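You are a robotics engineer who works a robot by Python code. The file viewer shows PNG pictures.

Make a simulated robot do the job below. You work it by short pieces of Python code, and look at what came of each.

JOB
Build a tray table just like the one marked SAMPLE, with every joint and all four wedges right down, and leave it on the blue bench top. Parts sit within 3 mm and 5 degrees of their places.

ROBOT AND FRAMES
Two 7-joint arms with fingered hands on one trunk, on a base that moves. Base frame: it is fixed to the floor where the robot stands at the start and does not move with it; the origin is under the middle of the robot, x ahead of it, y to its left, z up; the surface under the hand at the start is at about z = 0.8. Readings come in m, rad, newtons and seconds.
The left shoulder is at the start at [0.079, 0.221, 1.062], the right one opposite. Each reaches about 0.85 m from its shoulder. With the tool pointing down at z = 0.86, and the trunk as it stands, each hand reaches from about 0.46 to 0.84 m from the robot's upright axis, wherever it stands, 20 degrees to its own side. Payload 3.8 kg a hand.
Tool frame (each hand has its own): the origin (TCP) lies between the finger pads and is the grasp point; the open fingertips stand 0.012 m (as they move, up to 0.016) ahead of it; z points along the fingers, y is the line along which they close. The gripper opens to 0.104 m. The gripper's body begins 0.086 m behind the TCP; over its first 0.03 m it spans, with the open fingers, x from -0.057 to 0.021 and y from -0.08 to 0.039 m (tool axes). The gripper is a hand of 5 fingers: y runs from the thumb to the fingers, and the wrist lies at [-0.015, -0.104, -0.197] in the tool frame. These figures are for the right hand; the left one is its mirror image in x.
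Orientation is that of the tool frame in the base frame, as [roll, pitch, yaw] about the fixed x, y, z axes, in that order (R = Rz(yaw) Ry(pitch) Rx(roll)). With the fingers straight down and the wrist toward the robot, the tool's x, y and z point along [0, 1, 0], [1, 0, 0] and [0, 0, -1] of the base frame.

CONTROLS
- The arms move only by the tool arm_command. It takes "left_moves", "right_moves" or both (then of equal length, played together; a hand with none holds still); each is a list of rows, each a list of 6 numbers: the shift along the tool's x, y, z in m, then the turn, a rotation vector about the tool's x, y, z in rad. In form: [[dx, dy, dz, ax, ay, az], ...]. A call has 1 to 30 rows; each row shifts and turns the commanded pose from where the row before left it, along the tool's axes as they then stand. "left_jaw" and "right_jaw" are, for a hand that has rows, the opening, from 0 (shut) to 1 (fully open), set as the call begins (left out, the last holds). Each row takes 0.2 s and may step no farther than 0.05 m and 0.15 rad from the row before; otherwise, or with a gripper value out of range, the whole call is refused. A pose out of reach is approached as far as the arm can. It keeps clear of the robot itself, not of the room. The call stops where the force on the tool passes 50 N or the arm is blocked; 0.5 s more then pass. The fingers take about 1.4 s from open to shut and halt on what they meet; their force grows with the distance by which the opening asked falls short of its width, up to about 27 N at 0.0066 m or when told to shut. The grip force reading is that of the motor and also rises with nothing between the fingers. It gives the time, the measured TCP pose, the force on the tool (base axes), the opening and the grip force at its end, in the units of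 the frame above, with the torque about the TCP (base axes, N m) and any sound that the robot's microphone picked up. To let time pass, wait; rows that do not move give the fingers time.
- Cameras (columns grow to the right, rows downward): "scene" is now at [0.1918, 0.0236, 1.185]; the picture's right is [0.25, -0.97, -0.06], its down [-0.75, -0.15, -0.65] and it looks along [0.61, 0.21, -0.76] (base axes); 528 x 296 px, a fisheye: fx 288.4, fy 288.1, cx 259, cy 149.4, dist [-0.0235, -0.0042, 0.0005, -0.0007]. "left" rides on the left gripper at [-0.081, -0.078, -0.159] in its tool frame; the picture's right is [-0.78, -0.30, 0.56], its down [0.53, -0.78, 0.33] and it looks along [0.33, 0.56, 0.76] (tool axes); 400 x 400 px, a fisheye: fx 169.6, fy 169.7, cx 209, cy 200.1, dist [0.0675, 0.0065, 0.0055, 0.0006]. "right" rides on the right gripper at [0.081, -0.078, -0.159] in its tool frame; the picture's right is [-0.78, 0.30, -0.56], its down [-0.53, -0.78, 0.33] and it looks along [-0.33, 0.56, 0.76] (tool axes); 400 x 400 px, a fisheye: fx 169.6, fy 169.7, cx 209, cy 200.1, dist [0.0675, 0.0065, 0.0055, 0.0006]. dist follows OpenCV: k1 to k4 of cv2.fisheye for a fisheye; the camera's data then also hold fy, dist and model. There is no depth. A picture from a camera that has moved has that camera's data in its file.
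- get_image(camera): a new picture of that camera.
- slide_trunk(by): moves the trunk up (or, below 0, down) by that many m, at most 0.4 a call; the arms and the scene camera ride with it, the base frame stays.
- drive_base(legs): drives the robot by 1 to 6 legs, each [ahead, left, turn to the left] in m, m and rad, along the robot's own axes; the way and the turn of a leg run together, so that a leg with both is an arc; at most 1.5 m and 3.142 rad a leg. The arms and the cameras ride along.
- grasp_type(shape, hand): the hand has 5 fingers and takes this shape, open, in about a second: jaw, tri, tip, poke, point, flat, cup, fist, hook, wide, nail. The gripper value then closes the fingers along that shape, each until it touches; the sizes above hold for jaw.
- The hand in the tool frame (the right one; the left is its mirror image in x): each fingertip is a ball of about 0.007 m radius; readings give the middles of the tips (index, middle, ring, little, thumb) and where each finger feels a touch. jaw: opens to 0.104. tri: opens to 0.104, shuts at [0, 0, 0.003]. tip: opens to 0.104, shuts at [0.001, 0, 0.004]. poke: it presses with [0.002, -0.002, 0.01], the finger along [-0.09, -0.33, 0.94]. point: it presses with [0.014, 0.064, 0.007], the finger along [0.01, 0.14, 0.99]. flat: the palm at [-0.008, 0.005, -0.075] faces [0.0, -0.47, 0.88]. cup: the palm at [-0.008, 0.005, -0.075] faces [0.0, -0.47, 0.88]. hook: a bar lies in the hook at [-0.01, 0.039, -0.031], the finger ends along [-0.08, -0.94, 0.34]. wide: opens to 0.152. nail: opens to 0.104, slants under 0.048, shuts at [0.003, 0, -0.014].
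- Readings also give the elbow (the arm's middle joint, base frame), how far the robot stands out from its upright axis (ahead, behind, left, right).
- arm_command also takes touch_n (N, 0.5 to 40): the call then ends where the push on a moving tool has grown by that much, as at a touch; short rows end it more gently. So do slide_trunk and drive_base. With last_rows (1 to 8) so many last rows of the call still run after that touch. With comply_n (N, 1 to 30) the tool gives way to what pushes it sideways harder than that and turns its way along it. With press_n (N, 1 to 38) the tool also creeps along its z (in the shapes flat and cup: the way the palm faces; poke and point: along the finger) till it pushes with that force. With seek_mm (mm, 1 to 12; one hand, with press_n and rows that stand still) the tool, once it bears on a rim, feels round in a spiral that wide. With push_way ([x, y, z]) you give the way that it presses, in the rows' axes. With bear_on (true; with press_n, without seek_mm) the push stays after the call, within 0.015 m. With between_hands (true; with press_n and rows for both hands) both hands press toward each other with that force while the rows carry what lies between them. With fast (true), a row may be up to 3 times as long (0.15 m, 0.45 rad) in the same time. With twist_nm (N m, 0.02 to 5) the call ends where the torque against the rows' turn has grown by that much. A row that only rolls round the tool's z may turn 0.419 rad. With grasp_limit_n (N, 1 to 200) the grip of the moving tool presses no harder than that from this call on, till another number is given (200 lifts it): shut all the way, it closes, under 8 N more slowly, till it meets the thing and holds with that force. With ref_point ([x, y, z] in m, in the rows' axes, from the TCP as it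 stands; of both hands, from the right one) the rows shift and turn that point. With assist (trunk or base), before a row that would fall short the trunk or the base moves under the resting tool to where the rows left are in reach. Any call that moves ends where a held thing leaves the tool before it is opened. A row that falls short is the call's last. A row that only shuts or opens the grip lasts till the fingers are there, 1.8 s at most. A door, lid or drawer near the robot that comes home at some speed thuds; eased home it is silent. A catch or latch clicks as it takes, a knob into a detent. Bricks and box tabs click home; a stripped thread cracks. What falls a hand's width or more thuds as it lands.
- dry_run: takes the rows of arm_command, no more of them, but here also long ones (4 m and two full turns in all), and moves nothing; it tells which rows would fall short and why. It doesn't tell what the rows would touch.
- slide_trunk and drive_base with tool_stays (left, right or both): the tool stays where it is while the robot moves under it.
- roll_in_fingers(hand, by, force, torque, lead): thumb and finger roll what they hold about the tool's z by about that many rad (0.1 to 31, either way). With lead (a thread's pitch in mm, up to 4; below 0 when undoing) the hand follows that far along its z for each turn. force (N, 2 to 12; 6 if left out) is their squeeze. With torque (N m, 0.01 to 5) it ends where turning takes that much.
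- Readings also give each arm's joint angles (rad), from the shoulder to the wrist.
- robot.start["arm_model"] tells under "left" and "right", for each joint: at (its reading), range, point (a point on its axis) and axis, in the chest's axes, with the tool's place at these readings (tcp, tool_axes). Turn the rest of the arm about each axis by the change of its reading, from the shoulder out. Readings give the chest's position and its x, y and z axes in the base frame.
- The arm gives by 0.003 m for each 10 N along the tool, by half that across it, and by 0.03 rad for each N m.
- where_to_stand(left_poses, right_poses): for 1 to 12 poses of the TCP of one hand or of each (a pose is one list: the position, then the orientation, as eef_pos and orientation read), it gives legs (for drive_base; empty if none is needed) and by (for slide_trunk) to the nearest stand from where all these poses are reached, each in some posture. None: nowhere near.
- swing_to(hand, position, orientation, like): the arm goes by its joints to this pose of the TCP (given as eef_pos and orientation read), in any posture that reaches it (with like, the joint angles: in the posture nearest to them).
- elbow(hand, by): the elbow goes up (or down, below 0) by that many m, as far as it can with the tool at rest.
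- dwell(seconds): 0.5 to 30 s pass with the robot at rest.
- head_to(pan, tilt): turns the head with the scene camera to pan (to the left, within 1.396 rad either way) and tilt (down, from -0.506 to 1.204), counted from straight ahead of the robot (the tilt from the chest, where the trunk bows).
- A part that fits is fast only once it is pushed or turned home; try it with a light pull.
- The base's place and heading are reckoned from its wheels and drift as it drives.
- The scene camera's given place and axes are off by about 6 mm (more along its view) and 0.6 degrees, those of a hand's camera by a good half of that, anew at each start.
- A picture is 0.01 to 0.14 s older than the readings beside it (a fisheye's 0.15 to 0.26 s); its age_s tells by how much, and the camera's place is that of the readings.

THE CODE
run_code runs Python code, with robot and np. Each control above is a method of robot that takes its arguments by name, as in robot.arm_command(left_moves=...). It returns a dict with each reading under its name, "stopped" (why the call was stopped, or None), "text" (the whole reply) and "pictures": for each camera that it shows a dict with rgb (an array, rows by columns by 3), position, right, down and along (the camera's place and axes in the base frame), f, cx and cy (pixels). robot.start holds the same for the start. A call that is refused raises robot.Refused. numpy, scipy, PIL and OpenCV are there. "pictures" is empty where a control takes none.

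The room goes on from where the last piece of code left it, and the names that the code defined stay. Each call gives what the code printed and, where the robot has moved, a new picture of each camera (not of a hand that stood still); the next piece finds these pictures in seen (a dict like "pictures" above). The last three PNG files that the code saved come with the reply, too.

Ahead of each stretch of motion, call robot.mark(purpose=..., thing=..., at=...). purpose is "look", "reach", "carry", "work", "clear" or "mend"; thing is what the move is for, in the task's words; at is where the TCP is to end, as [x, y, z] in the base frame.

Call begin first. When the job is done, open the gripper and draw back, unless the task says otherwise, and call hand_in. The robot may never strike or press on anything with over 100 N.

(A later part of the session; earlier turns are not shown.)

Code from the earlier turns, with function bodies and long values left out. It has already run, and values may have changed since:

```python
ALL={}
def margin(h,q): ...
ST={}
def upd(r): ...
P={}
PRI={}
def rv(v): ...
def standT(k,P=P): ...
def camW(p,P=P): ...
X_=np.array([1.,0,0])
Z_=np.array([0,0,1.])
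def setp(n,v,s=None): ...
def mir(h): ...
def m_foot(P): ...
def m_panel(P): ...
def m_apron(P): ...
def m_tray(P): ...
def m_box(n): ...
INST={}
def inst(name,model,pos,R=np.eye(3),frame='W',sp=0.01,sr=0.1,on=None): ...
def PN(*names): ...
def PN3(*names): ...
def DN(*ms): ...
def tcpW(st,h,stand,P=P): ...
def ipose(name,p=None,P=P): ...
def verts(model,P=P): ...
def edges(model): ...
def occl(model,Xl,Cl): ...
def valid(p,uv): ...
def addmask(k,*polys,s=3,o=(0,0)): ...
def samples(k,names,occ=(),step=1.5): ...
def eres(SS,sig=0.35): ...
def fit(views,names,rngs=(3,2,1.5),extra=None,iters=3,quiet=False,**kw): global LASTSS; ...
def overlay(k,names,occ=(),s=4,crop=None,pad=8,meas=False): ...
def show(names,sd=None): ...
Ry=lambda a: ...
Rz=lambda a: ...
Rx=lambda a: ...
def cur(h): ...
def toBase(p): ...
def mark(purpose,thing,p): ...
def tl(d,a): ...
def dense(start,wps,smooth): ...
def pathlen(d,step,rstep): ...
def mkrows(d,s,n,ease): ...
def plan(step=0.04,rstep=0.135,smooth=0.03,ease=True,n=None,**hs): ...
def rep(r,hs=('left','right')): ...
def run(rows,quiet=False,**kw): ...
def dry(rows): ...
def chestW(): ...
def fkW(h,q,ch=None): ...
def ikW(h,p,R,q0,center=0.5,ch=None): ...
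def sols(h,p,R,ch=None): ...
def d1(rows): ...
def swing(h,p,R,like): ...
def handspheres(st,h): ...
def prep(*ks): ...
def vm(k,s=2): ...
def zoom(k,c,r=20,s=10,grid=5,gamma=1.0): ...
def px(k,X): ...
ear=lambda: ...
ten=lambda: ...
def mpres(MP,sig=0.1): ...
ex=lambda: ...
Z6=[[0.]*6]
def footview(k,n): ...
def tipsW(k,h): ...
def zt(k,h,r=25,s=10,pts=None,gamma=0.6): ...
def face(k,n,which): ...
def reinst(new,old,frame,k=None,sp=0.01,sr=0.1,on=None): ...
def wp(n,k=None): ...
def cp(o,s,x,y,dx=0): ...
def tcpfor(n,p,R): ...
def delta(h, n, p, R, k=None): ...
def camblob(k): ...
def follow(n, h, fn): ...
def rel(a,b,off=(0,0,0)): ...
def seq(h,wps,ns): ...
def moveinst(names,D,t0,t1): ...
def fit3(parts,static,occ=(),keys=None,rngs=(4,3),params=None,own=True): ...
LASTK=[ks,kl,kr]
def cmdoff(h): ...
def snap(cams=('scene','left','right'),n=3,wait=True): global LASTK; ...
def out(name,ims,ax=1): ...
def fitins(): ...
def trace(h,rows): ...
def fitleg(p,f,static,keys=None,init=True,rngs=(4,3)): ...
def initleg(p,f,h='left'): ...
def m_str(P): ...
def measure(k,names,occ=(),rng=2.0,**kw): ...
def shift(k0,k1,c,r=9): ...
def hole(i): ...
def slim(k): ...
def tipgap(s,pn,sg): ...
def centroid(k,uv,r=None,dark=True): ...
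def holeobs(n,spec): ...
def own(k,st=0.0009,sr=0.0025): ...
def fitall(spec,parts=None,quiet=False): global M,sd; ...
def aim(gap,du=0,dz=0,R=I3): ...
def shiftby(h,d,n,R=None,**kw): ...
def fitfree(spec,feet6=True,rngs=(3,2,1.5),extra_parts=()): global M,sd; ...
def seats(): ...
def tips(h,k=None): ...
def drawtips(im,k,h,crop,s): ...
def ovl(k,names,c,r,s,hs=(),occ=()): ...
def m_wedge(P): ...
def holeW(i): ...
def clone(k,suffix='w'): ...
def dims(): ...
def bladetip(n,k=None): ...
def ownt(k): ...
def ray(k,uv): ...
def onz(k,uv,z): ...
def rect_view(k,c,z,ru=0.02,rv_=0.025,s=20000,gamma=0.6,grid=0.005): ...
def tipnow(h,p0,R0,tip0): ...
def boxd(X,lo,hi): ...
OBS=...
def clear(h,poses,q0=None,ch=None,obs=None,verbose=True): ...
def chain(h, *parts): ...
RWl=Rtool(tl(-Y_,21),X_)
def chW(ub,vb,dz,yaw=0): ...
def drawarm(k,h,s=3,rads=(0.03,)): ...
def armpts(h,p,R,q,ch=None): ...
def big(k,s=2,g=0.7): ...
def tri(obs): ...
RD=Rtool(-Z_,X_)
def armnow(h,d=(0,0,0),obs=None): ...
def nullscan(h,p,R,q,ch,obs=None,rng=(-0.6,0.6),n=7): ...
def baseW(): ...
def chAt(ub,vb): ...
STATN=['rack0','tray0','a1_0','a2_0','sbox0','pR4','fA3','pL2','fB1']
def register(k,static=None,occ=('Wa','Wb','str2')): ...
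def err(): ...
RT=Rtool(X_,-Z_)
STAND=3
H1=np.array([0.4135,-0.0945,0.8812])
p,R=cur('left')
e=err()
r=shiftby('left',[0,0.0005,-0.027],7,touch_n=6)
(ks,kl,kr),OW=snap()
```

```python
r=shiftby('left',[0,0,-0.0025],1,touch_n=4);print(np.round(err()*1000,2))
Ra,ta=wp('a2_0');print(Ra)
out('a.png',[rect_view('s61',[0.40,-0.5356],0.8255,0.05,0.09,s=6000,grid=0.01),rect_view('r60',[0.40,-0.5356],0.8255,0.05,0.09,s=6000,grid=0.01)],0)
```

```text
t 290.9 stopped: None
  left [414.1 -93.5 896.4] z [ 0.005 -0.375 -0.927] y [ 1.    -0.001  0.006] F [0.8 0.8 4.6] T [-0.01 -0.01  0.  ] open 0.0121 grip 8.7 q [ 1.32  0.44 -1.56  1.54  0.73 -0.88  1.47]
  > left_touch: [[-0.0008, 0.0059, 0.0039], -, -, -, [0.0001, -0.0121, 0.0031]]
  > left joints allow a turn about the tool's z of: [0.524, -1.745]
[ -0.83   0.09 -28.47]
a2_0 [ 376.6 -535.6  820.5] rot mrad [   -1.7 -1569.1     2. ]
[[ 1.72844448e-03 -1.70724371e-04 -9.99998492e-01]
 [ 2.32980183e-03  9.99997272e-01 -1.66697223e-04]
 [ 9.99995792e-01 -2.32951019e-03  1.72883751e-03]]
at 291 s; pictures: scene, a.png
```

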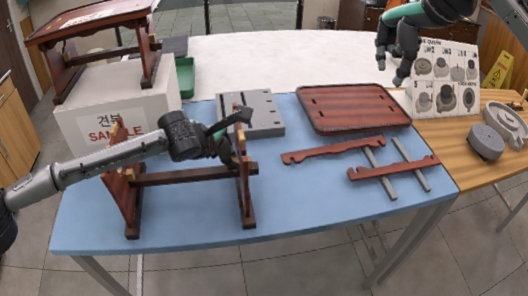

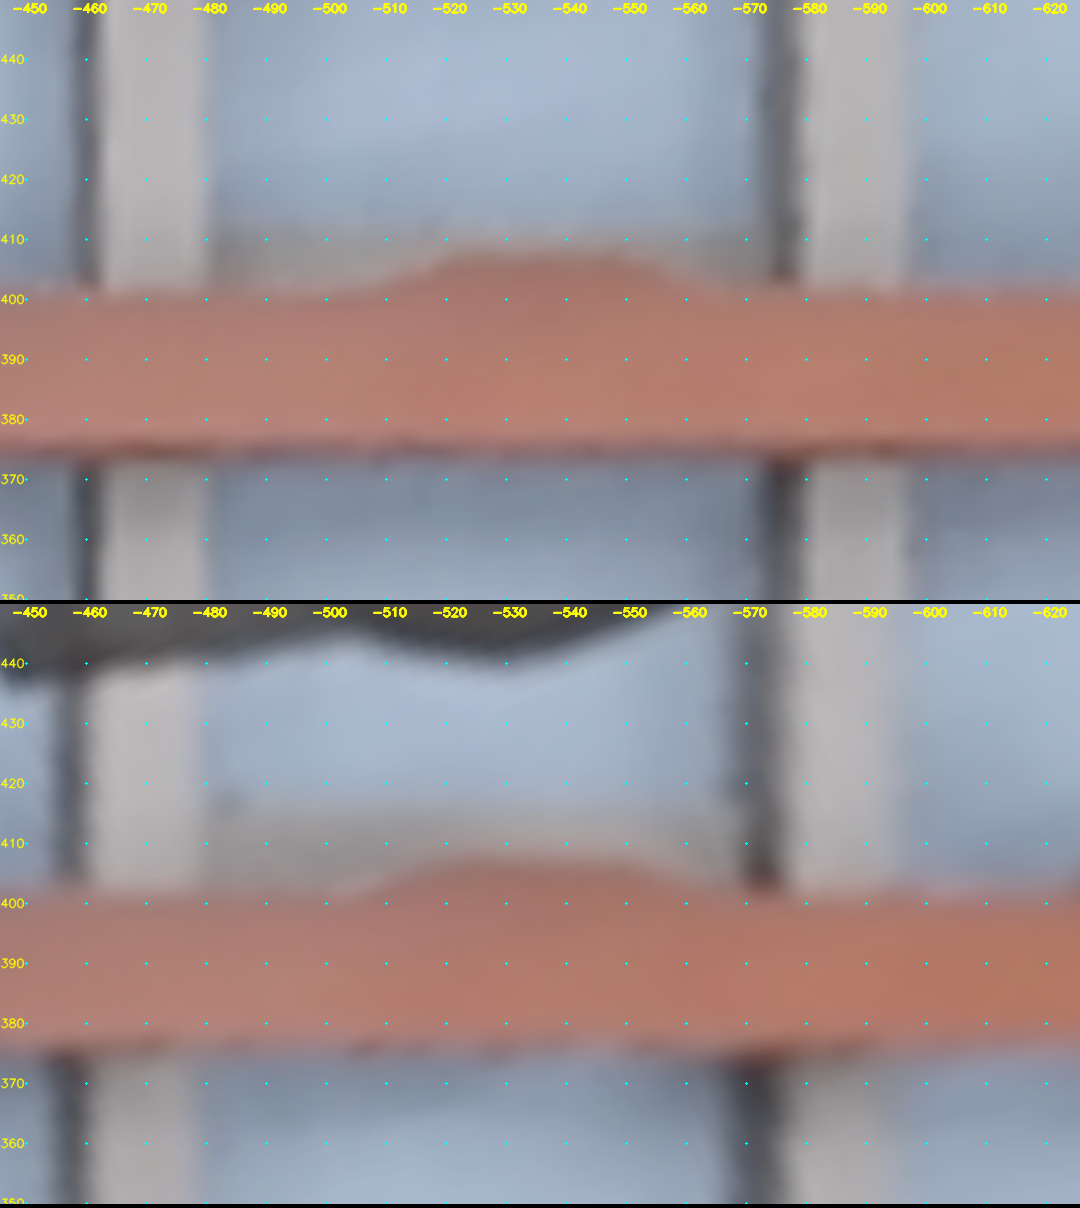

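```python
p,R=cur('left')
mark('clear','fourth wedge',[0.38,0.30,1.04])
r=run({'left_moves':Z6},left_jaw=0.33,quiet=True)
mark('reach','first apron',[0.393,-0.5356,0.825])
r=upd(robot.grasp_type(shape='tri',hand='right'))
wl=[(p+[0,0.02,0.035],R),(np.array([0.41,0.0,1.04]),RWl),(np.array([0.39,0.16,1.055]),RWl),(np.array([0.38,0.30,1.04]),RWl)]
wr=[(np.array([0.385,-0.52,0.98]),RD),(np.array([0.393,-0.5356,0.885]),RD)]
rows=plan(left=wl,right=wr);print(robot.dry_run(**rows)['text'][:60])
res=clear('left',trace('left',rows['left_moves']),verbose=False);print([round(float(x[0][0]),3) for x in res])
if min(x[0][0] for x in res)>0.025:
    r=run(rows,right_jaw=0.55)
    (ks,kl,kr),OW=snap();print(ST['right_fingertips'])
    out('a.png',[ovl(kr,['a2_0'],px(kr,[0.39,-0.5356,0.82]),(130,70),5,['right'])])
```

```text
every row is in reach
left fingertips at the last pose, as n
[0.038, 0.067, 0.101, 0.107, 0.099, 0.083, 0.078, 0.085, 0.102, 0.124, 0.149, 0.157, 0.158]
t 297.4 stopped: None
  left [ 378.6  299.7 1035.9] z [-0.001 -0.364 -0.931] y [ 1.     0.002 -0.001] F [-0.1 -0.1  0.2] T [0.02 0.   0.  ] open 0.0352 grip 0.1 q [ 1.38  1.4  -1.27  1.71  1.66 -0.89  0.39]
  right [ 393.7 -536.   885. ] z [ 0.003 -0.    -1.   ] y [ 1.    -0.002  0.003] F [-0.1  0.1  0.3] T [-0.02  0.03  0.03] open 0.0574 grip 0.0 q [ 0.93  1.3  -1.07  1.4   1.36 -0.71  0.12]
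  > left joints allow a turn about the tool's z of: [1.745, -2.618]
  > right joints allow a turn about the tool's z of: [2.269, -1.047]
[[0.008, 0.0356, 0.004], [-0.0094, 0.0357, 0.0045], [-0.0254, -0.0071, -0.0559], [-0.0362, -0.0079, -0.0622], [0.0, -0.0357, 0.0028]]
at 298 s; pictures: scene, right, left, a.png
```

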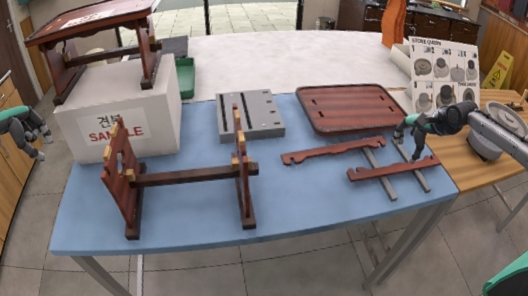

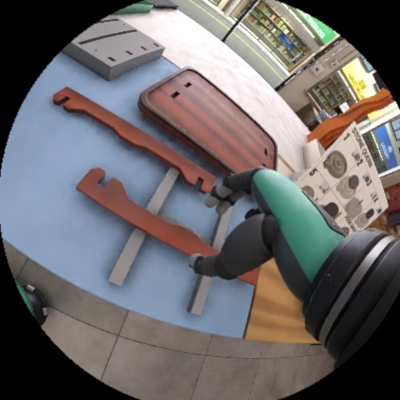

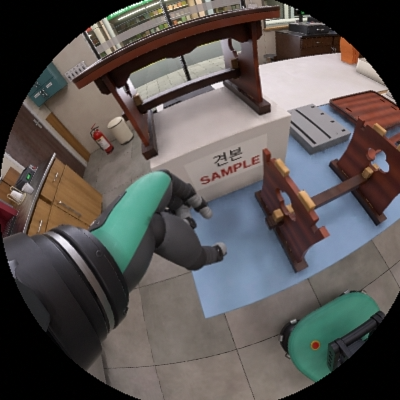

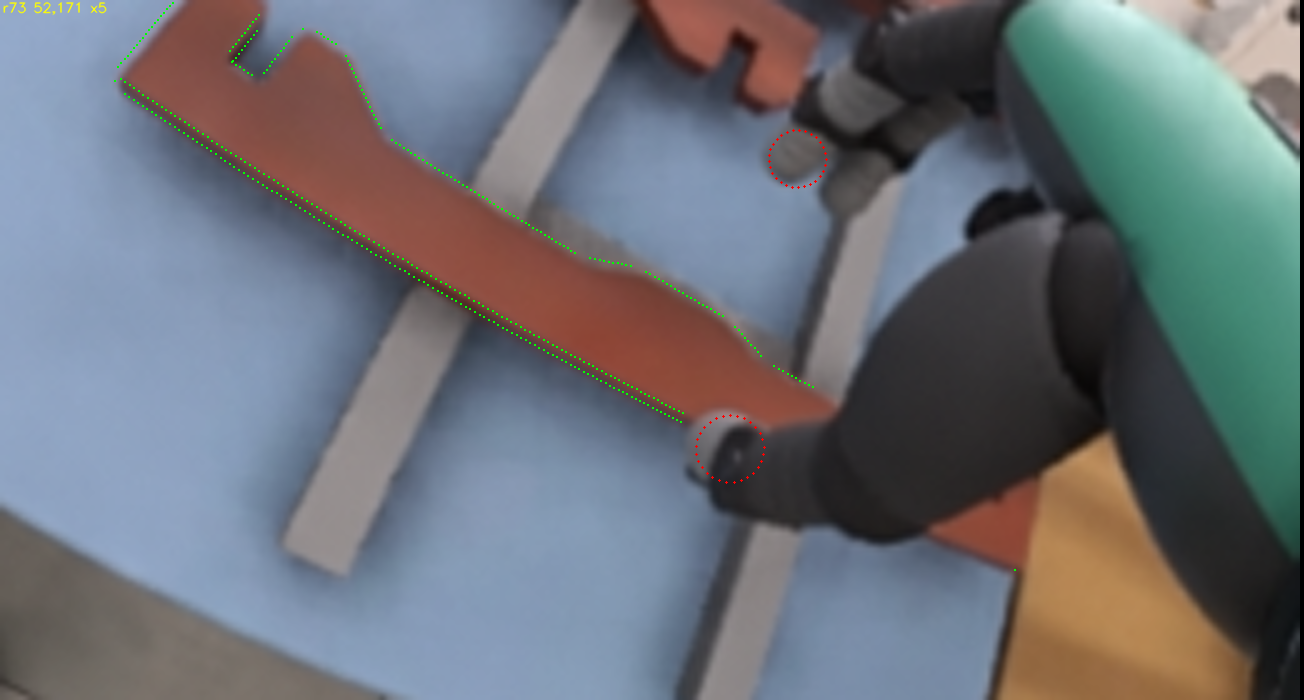

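```python
inst('Wd','wedge',[0.4135,-0.0953,0.8812]);inst('str3','str',[0.4139,0.026,0.871],rv([0,0,-0.004]))
WW=['Wa','Wb','Wc','Wd']
FR=['pR4','fA3','pL2','fB1','str3']
VV={k:(FR+WW+['sbox0','rack0','a1_0','a2_0','tray0'],[]) for k in LASTK}
own=[n for k in LASTK for n in PN('o_'+k)]
fit(VV,own,rngs=(3,2),quiet=True)
sd=fit(VV,own+PN('pR4','pL2','str3')+PN3('fA3','fB1')+[w+'.'+a for w in WW for a in 'xyz'],rngs=(2,1.5))
for k in LASTK: print(k,[round(P[n]*1000,2) for n in PN('o_'+k)])
for n in FR+WW: wp(n)
print([round(sd[w+'.z']*1000,2) for w in WW])
out('a.png',[overlay(kl,FR+WW,s=7)]);out('b.png',[rect_view(kr,[0.40,-0.5356],0.8255,0.05,0.09,s=6000,grid=0.01)]);print(camW(ALL[kr])[1])
```

```text
n 3011 mad px 0.075
s73 [np.float64(0.5), np.float64(-0.03), np.float64(-0.09), np.float64(0.03), np.float64(-0.72), np.float64(1.37)]
l73 [np.float64(-0.56), np.float64(-0.88), np.float64(1.13), np.float64(-0.41), np.float64(1.36), np.float64(-0.7)]
r73 [np.float64(0.02), np.float64(1.13), np.float64(0.84), np.float64(1.17), np.float64(-2.28), np.float64(1.97)]
pR4 [ 413.8 -108.1  990.7] rot mrad [-0.   2.2 -0.3]
fA3 [ 413.2 -108.1  799.7] rot mrad [0. 0. 2.]
pL2 [414.9 159.5 990.5] rot mrad [-0.4 -1.3  6.7]
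fB1 [414.4 159.4 799.7] rot mrad [0. 0. 9.]
str3 [415.   23.3 869.6] rot mrad [-14.1  16.  -15.6]
Wa [ 414.5 -123.2  881. ] rot mrad [0. 0. 0.]
Wb [413.2 146.9 883. ] rot mrad [0. 0. 0.]
Wc [416.1 173.8 880.3] rot mrad [0. 0. 0.]
Wd [413.9 -96.5 880.4] rot mrad [0. 0. 0.]
[np.float64(7.01), np.float64(6.53), np.float64(6.86), np.float64(0.49)]
[ 0.31732143 -0.4525595   1.03911909]
at 298 s; pictures: a.png, b.png
```

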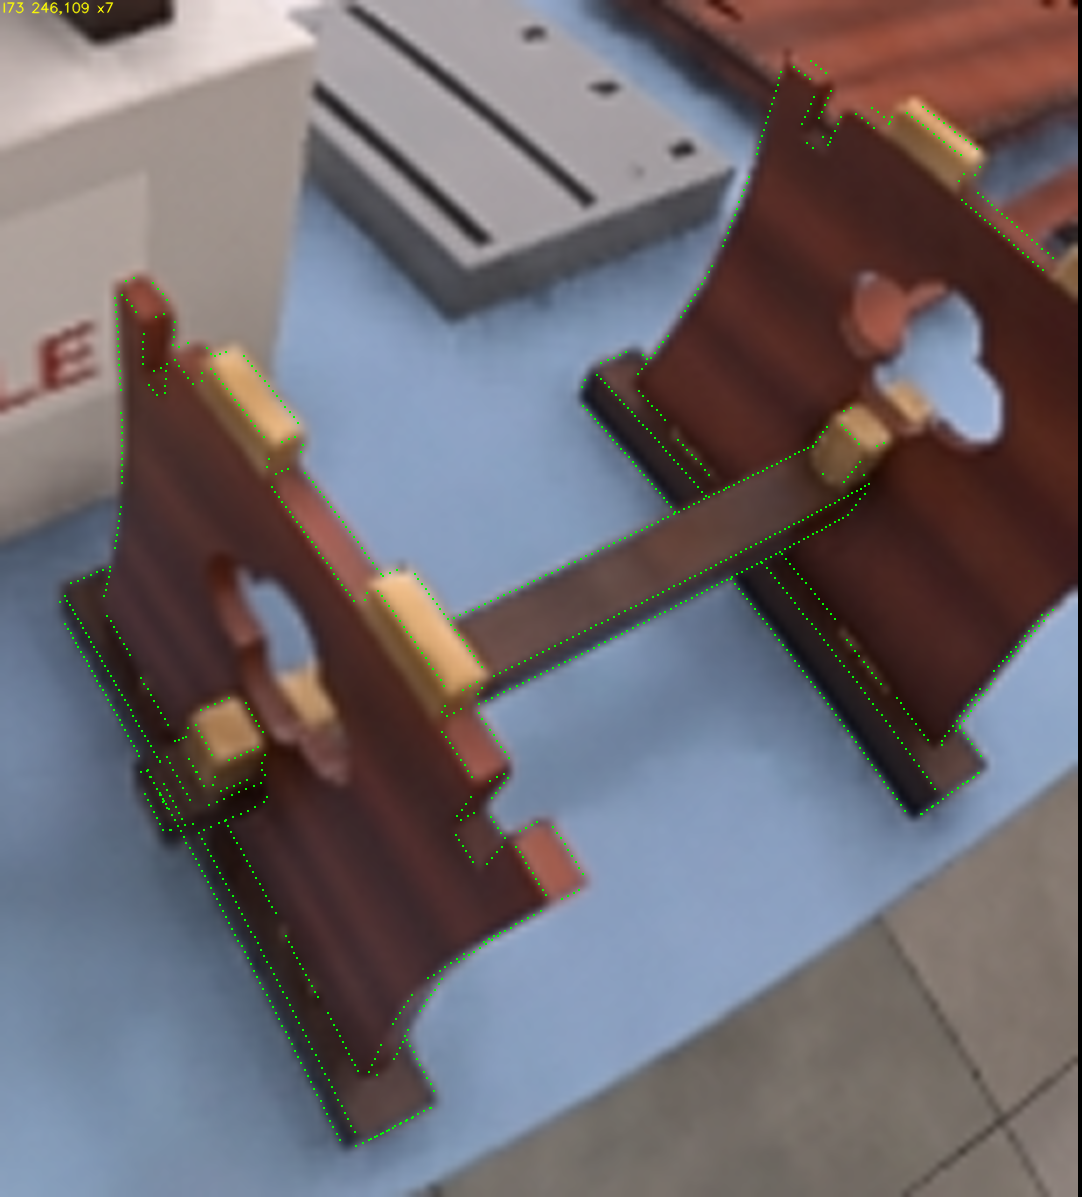

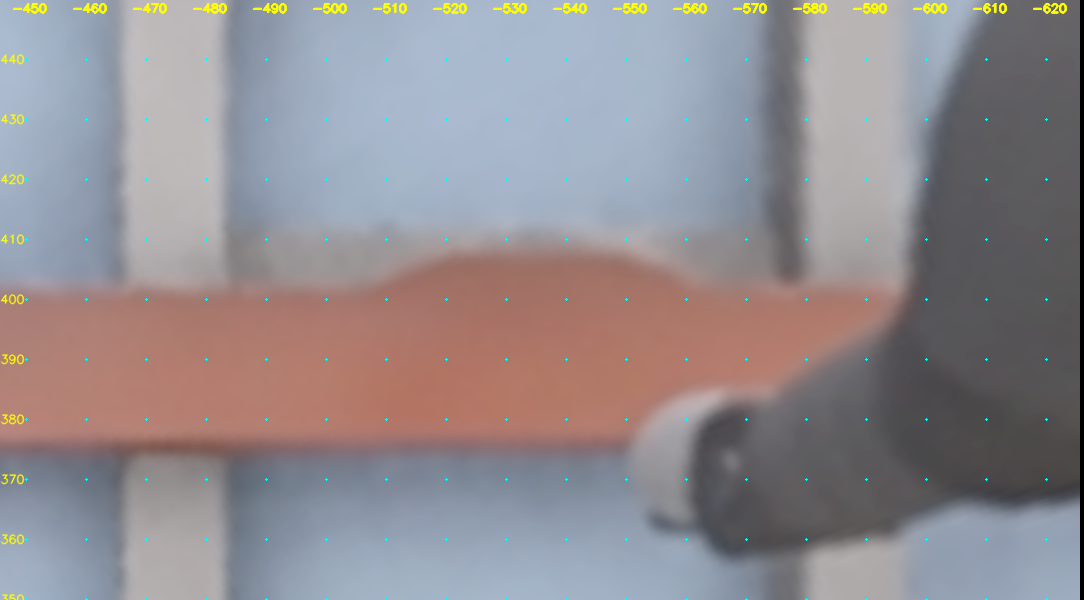

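```python
c=cmdoff('right');print(c)
pg=np.array([0.3925,-0.5358,0.8245]);Rg=rv([0,0,0.002])@RD
r=run(seq('right',[(pg-c*0.7+[0,0,0.018],Rg),(pg-c*0.7,Rg)],[2,2]),right_jaw=0.47,grasp_limit_n=10)
(ks,kl,kr),OW=snap()
fit({kr:(['a2_0','a1_0','tray0','rack0'],[])},PN('o_'+kr),rngs=(3,2,1.5));print([round(P[n]*1000,2) for n in PN('o_'+kr)])
print(tips('right')[[0,1,4]])
out('a.png',[ovl(kr,['a2_0'],px(kr,[0.39,-0.5356,0.82]),(60,45),8,['right']),ovl(ks,['a2_0'],px(ks,[0.39,-0.5356,0.82]),(24,24),15,['right'])])
```

```text
[-0.00048658  0.00119803  0.00090423]
t 299.1 stopped: None
  right [ 392.5 -537.1  824.6] z [ 0.001  0.002 -1.   ] y [1.    0.006 0.001] F [-0.4 -0.2  1.1] T [-0.01  0.01  0.  ] open 0.0485 grip 0.1 q [ 0.91  1.23 -1.17  1.29  1.38 -0.57  0.06]
  > right joints allow a turn about the tool's z of: [2.094, 0.0]
Traceback (most recent call last):
  File "code152", line 4, in <module>
    (ks,kl,kr),OW=snap()
                  ~~~~^^
  File "code46", line 10, in snap
    r=_snap(cams,n);LASTK=r[0];return r
  File "code32", line 11, in snap
    o=prep(*ks);return ks,o
  File "code19", line 30, in prep
    for k in ks: automask(k);o+=own(k)
                                ~~~^^^
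TypeError: 'list' object is not callable
at 300 s; pictures: scene, right
```

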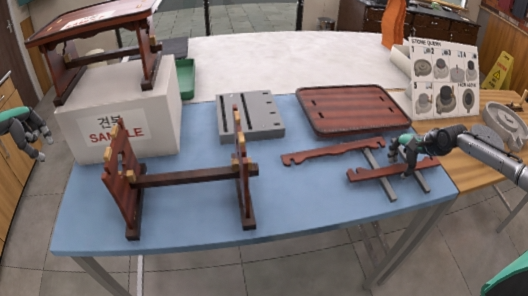

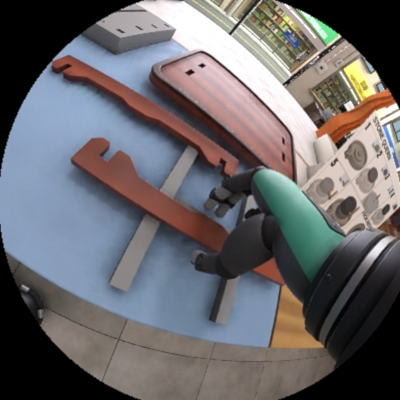

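```python
print([(k,PRI['o_'+k+'.x'],PRI['o_'+k+'.z'],PRI['o_'+k+'.rx'],PRI['o_'+k+'.rz']) for k in('s73','l73','r73')])
def own(k):
    n='o_'+k;ALL[k]['own']=n;ref='o_'+k[0]+'73'
    for a in('x','y','z','rx','ry','rz'): setp(n+'.'+a,0.0,PRI[ref+'.'+a][1])
    return PN(n)
(ks,kl,kr),OW=snap()
fit({kr:(['a2_0','a1_0','tray0','rack0'],[])},PN('o_'+kr),rngs=(3,2,1.5));print([round(P[n]*1000,2) for n in PN('o_'+kr)])
print(tips('right')[[0,1,4]])
out('a.png',[ovl(kr,['a2_0'],px(kr,[0.39,-0.5356,0.82]),(60,45),8,['right']),ovl(ks,['a2_0'],px(ks,[0.39,-0.5356,0.82]),(24,24),15,['right'])])
```

```text
[('s73', (0.0, 0.0009), (0.0, 0.0009), (0.0, 0.0025), (0.0, 0.0025)), ('l73', (0.0, 0.0009), (0.0, 0.0009), (0.0, 0.0025), (0.0, 0.0025)), ('r73', (0.0, 0.0009), (0.0, 0.0009), (0.0, 0.0025), (0.0, 0.0025))]
n 1229 mad px 0.064
[np.float64(-0.11), np.float64(1.47), np.float64(0.69), np.float64(-1.28), np.float64(-0.02), np.float64(1.2)]
[[ 0.42370366 -0.52801186  0.82088091]
 [ 0.42330237 -0.54591436  0.82117961]
 [ 0.36064997 -0.53676238  0.82131731]]
at 300 s; pictures: scene, a.png
```

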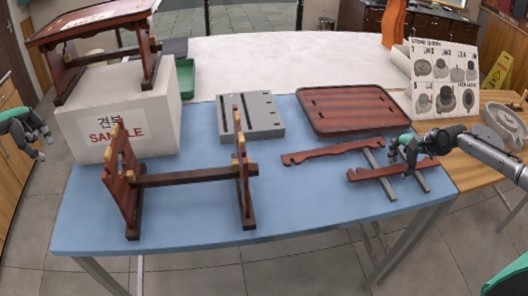

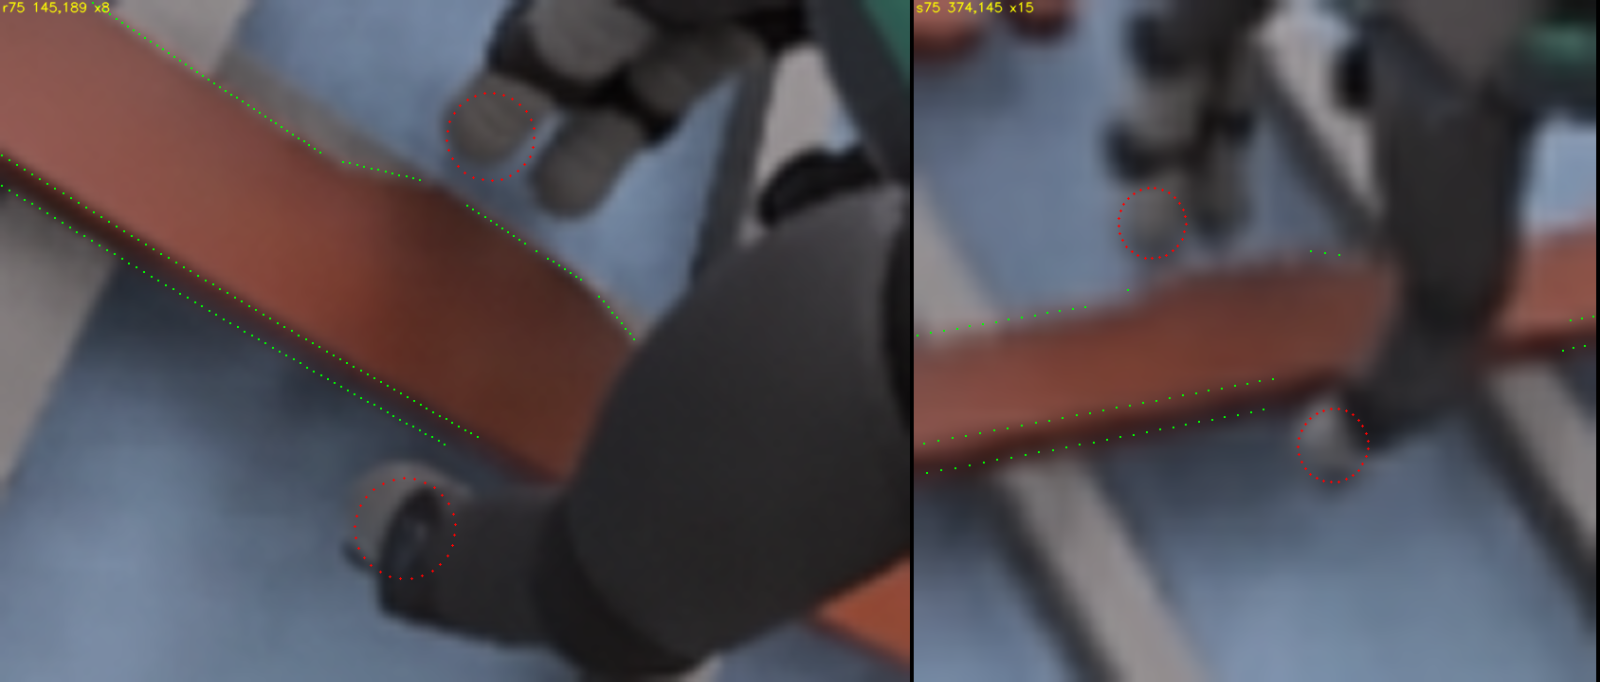

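```python
r=run({'right_moves':Z6},right_jaw=0,grasp_limit_n=10);print(ST['right_fingertips'])
p,R=cur('right')
reinst('A2','a2_0','right',None,sp=0.003,sr=0.05)
def aprpts(n,p,R):
    I=INST[n];Ri=rv([P[n+'.rx'],P[n+'.ry'],P[n+'.rz']])@I['R0'];ti=np.array([P[n+'.x'],P[n+'.y'],P[n+'.z']])
    X=np.array([[0,y,z] for y in np.linspace(-0.159,0.159,17) for z in(0,-0.04)]);return (X@Ri.T+ti)@R.T+p
OBS['tray']=([0.549,-0.696,0.8],[0.811,-0.342,0.838]);OBS['card']=([0.45,-1.1,0.8],[0.8,-0.745,1.03])
def aclear(n,poses):
    return [min((round(float(boxd(aprpts(n,p,R),lo,hi).min()),3),k) for k,(lo,hi) in OBS.items()) for p,R in poses]
Afar=np.array([0.4863,0.0257,0.9906]);RA=rv([0,0,-0.004])@np.diag([1.,1,1])
Ra,ta=ipose('A2');print(Ra)
RAf=RA if (RT@R.T@Ra)[1,1]>0 else RA@np.diag([-1.,-1,1])
pf,Rf=tcpfor('A2',Afar,RAf);print(pf,Rf)
n_=(X_-Z_)/np.sqrt(2)
for sg in(1,-1):
    wps=[(p+[0,0,0.05],R),(np.array([0.41,-0.49,0.97]),rv(sg*n_*0.6)@R),(np.array([0.43,-0.42,1.04]),rv(sg*n_*1.5)@R),(np.array([0.46,-0.32,1.08]),rv(sg*n_*2.4)@R),(np.array([0.48,-0.2,1.095]),Rf),(pf+[0,-0.04,0.115],Rf),(pf+[0,0,0.052],Rf)]
    rows=plan(right=wps,smooth=0.03);tr=trace('right',rows['right_moves']);print(sg,len(tr))
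    res=clear('right',tr,verbose=False)
    for (b,e,q),a,t in list(zip(res,aclear('A2',tr),tr))[::2]: print(np.round(t[0],3),np.round(q,2),'m%.2f e%.3f'%(margin('right',q).min(),e),'%.3f %s %s'%b,a)
```

```text
t 301.8 stopped: None
  right [ 392.5 -536.8  825. ] z [ 0.003  0.    -1.   ] y [1.    0.006 0.003] F [ 0.5  0.1 -0.2] T [-0.04 -0.01  0.04] open 0.0277 grip 9.8 q [ 0.91  1.23 -1.17  1.29  1.38 -0.57  0.07]
  > left_mean force: [0.04, 0.16, 0.04]
  > right_mean force: [-0.07, 0.16, 0.16]
  > right_touch: [[0.008, 0.0139, 0.0045], [-0.0088, 0.0138, 0.004], -, -, [0.0002, -0.0179, 0.0034]]
  > right joints allow a turn about the tool's z of: [2.094, 0.0]
[[0.0075, 0.0194, 0.0041], [-0.0095, 0.019, 0.0043], [-0.0252, -0.0069, -0.0601], [-0.036, -0.0072, -0.0656], [0.0001, -0.0232, 0.0031]]
[[ 1.72844448e-03 -1.70724371e-04 -9.99998492e-01]
 [ 2.32980183e-03  9.99997272e-01 -1.66697223e-04]
 [ 9.99995792e-01 -2.32951019e-03  1.72883751e-03]]
[0.48180275 0.02692124 0.9746747 ] [[-0.00632006 -0.00435548  0.99997054]
 [-0.9999655  -0.00536286 -0.00634339]
 [ 0.00539033 -0.99997613 -0.00432144]]
1 32
[ 0.393 -0.537  0.849] [ 0.91  1.26 -1.13  1.33  1.38 -0.62  0.07] m1.18 e0.000 0.101 knuck bench (0.044, 'bench')
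[ 0.399 -0.52   0.908] [ 0.95  1.31 -1.04  1.42  1.4  -0.74  0.28] m1.10 e0.000 0.154 knuck bench (0.081, 'bench')
[ 0.406 -0.5    0.95 ] [ 0.96  1.33 -0.98  1.47  1.43 -0.82  0.54] m1.05 e0.000 0.161 knuck card (0.094, 'bench')
[ 0.413 -0.479  0.981] [ 0.96  1.35 -0.93  1.52  1.45 -0.84  0.83] m0.99 e0.000 0.171 knuck card (0.099, 'bench')
[ 0.419 -0.458  1.002] [ 0.94  1.37 -0.9   1.58  1.44 -0.83  1.13] m0.93 e0.000 0.187 knuck card (0.099, 'bench')
[ 0.425 -0.438  1.022] [ 0.93  1.38 -0.87  1.66  1.41 -0.81  1.46] m0.86 e0.000 0.209 knuck card (0.105, 'bench')
[ 0.431 -0.416  1.041] [ 0.91  1.39 -0.84  1.74  1.34 -0.8   1.83] m0.78 e0.000 0.227 knuck bench (0.116, 'bench')
[ 0.44  -0.387  1.053] [ 0.86  1.35 -0.78  1.82  1.19 -0.82  2.23] m0.69 e0.000 0.226 knuck bench (0.129, 'bench')
[ 0.449 -0.357  1.065] [ 0.55  1.1  -0.35  1.89  0.95 -1.03  2.51] m0.49 e0.000 0.226 knuck bench (0.148, 'bench')
[ 0.458 -0.328  1.077] [ 0.47  0.44  0.03  1.94  0.5  -1.43  2.45] m0.55 e0.000 0.214 knuck pR (0.096, 'pR')
[ 0.465 -0.289  1.084] [ 0.51  0.1   0.07  1.97  0.18 -1.51  2.57] m0.43 e0.000 0.164 knuck pR (0.049, 'pR')
[ 0.472 -0.246  1.089] [ 0.53 -0.15  0.03  1.96 -0.09 -1.49  2.77] m0.23 e0.000 0.112 knuck pR (0.031, 'pR')
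[ 0.479 -0.196  1.094] [ 0.55 -0.4  -0.01  1.89 -0.37 -1.42  3.  ] m0.00 e0.000 0.062 knuck pR (0.065, 'pR')
[ 0.481 -0.118  1.093] [ 0.55 -0.4  -0.13  1.77 -0.55 -1.37  3.  ] m0.00 e0.082 0.043 knuck pR (0.066, 'pR')
[ 0.482 -0.039  1.09 ] [ 0.58 -0.4  -0.22  1.62 -0.68 -1.36  3.  ] m0.00 e0.158 0.087 knuck pR (0.063, 'pR')
[0.482 0.017 1.042] [ 0.53 -0.4  -0.24  1.46 -0.78 -1.24  3.  ] m0.00 e0.222 0.071 fore pR (0.015, 'pL')
-1 32
[ 0.393 -0.537  0.848] [ 0.91  1.26 -1.13  1.33  1.38 -0.62  0.07] m1.18 e0.000 0.101 knuck bench (0.044, 'bench')
[ 0.399 -0.52   0.908] [ 0.98  1.3  -1.08  1.48  1.25 -0.78  0.04] m1.03 e0.000 0.166 knuck bench (0.073, 'card')
[ 0.406 -0.5    0.95 ] [ 1.06  1.28 -1.05  1.58  1.13 -0.91 -0.08] m0.93 e0.000 0.206 knuck tray (0.093, 'bench')
[ 0.413 -0.479  0.981] [ 1.12  1.26 -1.06  1.66  1.04 -1.   -0.23] m0.85 e0.000 0.228 knuck tray (0.097, 'bench')
[ 0.419 -0.459  1.001] [ 1.18  1.23 -1.1   1.73  0.96 -1.07 -0.38] m0.78 e0.000 0.241 knuck tray (0.097, 'bench')
[ 0.425 -0.438  1.022] [ 1.25  1.2  -1.15  1.79  0.89 -1.12 -0.54] m0.72 e0.000 0.242 cam pR (0.102, 'bench')
[ 0.431 -0.416  1.041] [ 1.31  1.17 -1.21  1.85  0.84 -1.15 -0.71] m0.67 e0.000 0.220 knuck pR (0.114, 'bench')
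[ 0.44  -0.387  1.053] [ 1.37  1.12 -1.27  1.88  0.78 -1.18 -0.88] m0.63 e0.000 0.188 knuck pR (0.126, 'bench')
[ 0.449 -0.358  1.065] [ 1.41  1.08 -1.33  1.91  0.73 -1.19 -1.07] m0.60 e0.000 0.159 knuck pR (0.146, 'bench')
[ 0.457 -0.328  1.076] [ 1.45  1.03 -1.38  1.92  0.7  -1.19 -1.26] m0.59 e0.000 0.137 knuck pR (0.168, 'pR')
[ 0.465 -0.289  1.084] [ 1.48  0.97 -1.42  1.93  0.67 -1.2  -1.46] m0.58 e0.000 0.109 knuck pR (0.121, 'pR')
[ 0.472 -0.246  1.089] [ 1.51  0.89 -1.47  1.92  0.65 -1.21 -1.66] m0.60 e0.000 0.084 knuck pR (0.088, 'pR')
[ 0.479 -0.196  1.094] [ 1.56  0.79 -1.52  1.88  0.65 -1.21 -1.85] m0.63 e0.000 0.060 knuck pR (0.069, 'pR')
[ 0.481 -0.117  1.093] [ 1.61  0.56 -1.58  1.77  0.64 -1.29 -1.77] m0.72 e0.000 0.043 knuck pR (0.066, 'pR')
[ 0.482 -0.039  1.09 ] [ 1.64  0.31 -1.63  1.6   0.65 -1.33 -1.7 ] m0.68 e0.000 0.087 knuck pR (0.063, 'pR')
[0.482 0.017 1.042] [ 1.53  0.12 -1.63  1.4   0.55 -1.31 -1.66] m0.52 e0.000 0.080 knuck pL (0.014, 'pL')
at 302 s; pictures: scene, right
```

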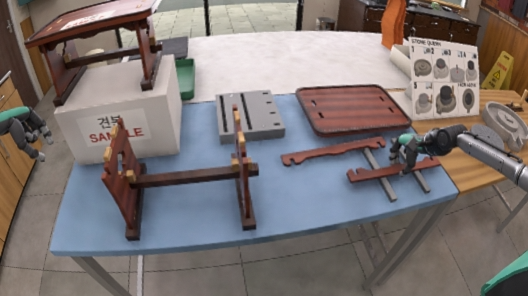

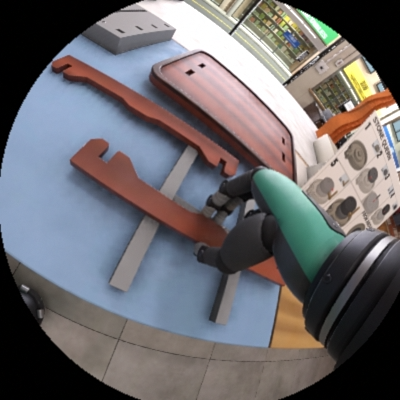

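```python
mark('carry','first apron',pf)
r=run(seq('right',[(p+[0,0,0.008],R),(p+[0,0,0.05],R)],[1,2]))
(ks,kl,kr),OW=snap()
def inhand(n,keys,rngs=(3,2,1.5),static=None):
    static=static or [x for x in STATN if x in INST]
    fit({k:(static,[n]+WW+['str3']) for k in keys},[x for k in keys for x in PN('o_'+k)],rngs=(3,2,1.5),quiet=True)
    old=[P[x] for x in PN(n)];sd=fit({k:([n],static) for k in keys},PN(n),rngs=rngs)
    print('change',np.round(1000*(np.array([P[x] for x in PN(n)])-old),1),'sd',[round(float(sd[x])*1000,1) for x in PN(n)])
STATN=['rack0','tray0','a1_0','sbox0','pR4','fA3','pL2','fB1']
inhand('A2',[ks,kr]);wp('A2')
out('a.png',[overlay(kr,['A2'],s=4),overlay(ks,['A2'],s=6)])
```

```text
t 302.8 stopped: None
  right [ 393.3 -535.2  874.3] z [ 0.003  0.    -1.   ] y [1.    0.006 0.003] F [-0.5  0.4 -1.3] T [0.02 0.   0.01] open 0.0268 grip 10.2 q [ 0.96  1.3  -1.13  1.38  1.38 -0.67  0.1 ]
  > right_touch: [[0.0092, 0.0151, 0.0045], [-0.0087, 0.0138, 0.0042], -, -, [-0.0001, -0.0179, 0.0028]]
  > right joints allow a turn about the tool's z of: [2.269, -1.047]
n 401 mad px 0.082
change [-1.2 -2.1  0.8  8.2 20.4  0.2] sd [0.1, 0.1, 0.2, 6.4, 1.9, 1.3]
A2 [ 375.7 -535.2  869.3] rot mrad [   14.2 -1560.7   -14.2]
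at 303 s; pictures: scene, right, a.png
```

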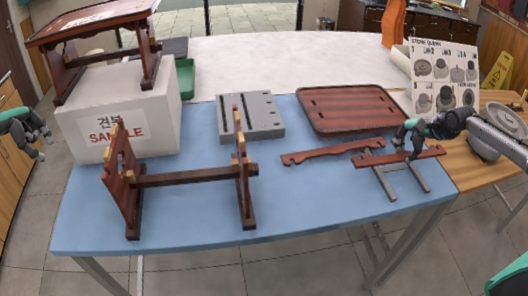

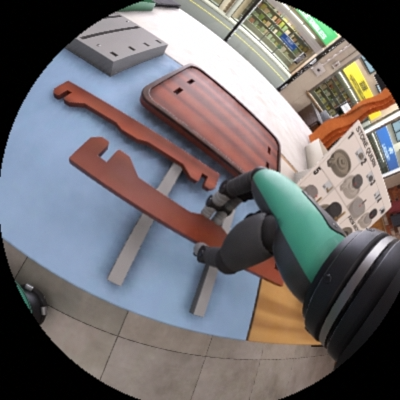

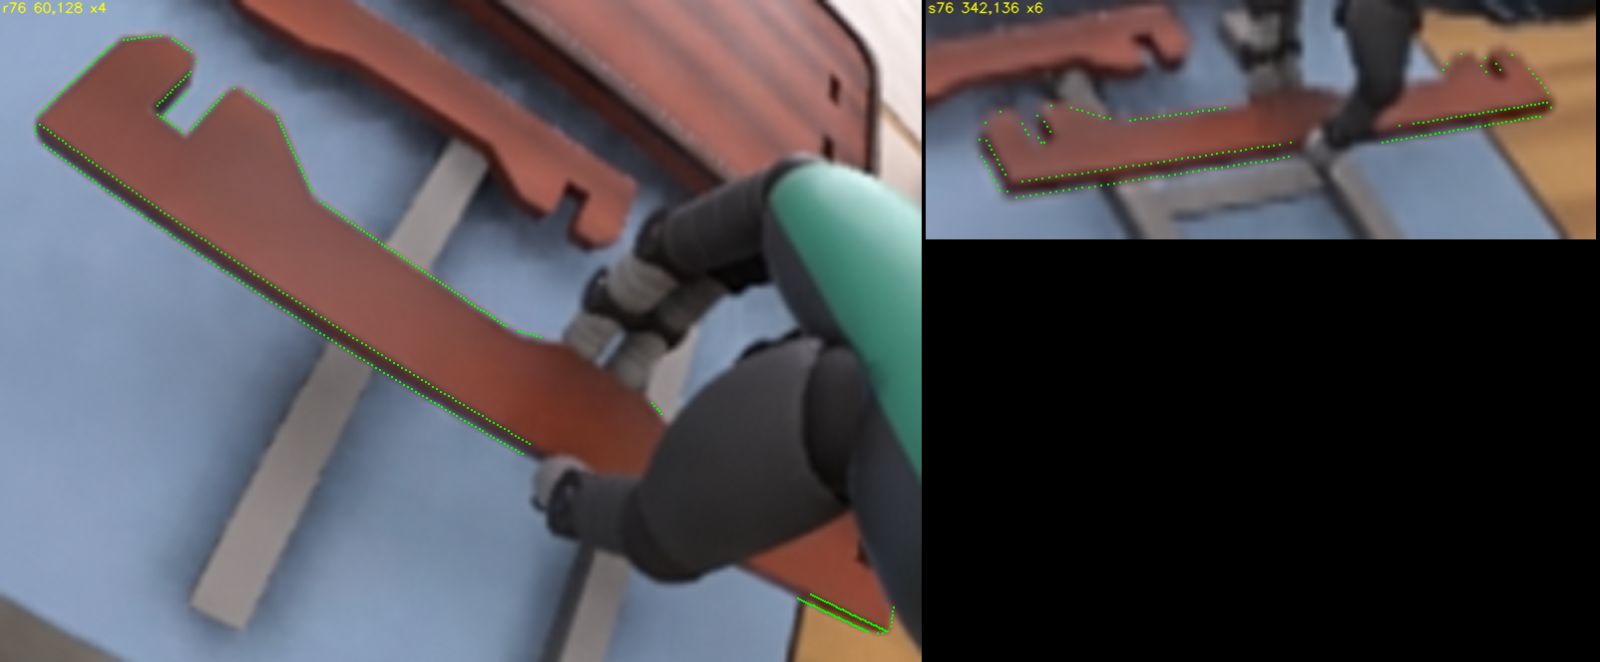

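```python
p,R=cur('right');pf,Rf=tcpfor('A2',Afar,RAf);sg=-1
wps=[(np.array([0.41,-0.49,0.97]),rv(sg*n_*0.6)@R),(np.array([0.43,-0.42,1.04]),rv(sg*n_*1.5)@R),(np.array([0.46,-0.32,1.08]),rv(sg*n_*2.4)@R),(np.array([0.48,-0.2,1.095]),Rf),(pf+[0,-0.04,0.115],Rf),(pf+[0,0,0.07],Rf)]
rows=plan(right=wps,smooth=0.03,rstep=0.14);print(len(rows['right_moves']));t=robot.dry_run(right_moves=rows['right_moves'][:30])['text'];print(t[:80])
print(min(aclear('A2',trace('right',rows['right_moves']))))
if t.startswith('every'):
    r=run(rows)
    (ks,kl,kr),OW=snap()
    out('a.png',[overlay(kr,['A2','pL2','pR4'],s=4)]);out('b.png',[overlay(ks,['A2','pL2','pR4'],s=5),overlay(kl,['A2','pL2','pR4'],s=4)])
```

```text
30
every row is in reach
right fingertips at the last pose, as now bent (base frame
(0.018, 'pL')
t 309.8 stopped: None
  right [ 481.6   25.9 1041.8] z [ 1.     0.007 -0.016] y [-0.016 -0.003 -1.   ] F [-0.1  0.2  0.5] T [ 0.02 -0.02  0.01] open 0.0268 grip 10.4 q [ 1.49  0.1  -1.56  1.4   0.52 -1.34 -1.72]
  > right_touch: [[0.0086, 0.0154, 0.0037], [-0.0084, 0.0145, 0.0048], -, -, [0.0012, -0.0167, 0.0031]]
  > right joints allow a turn about the tool's z of: [2.269, -1.92]
at 310 s; pictures: scene, right, a.png, b.png
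```

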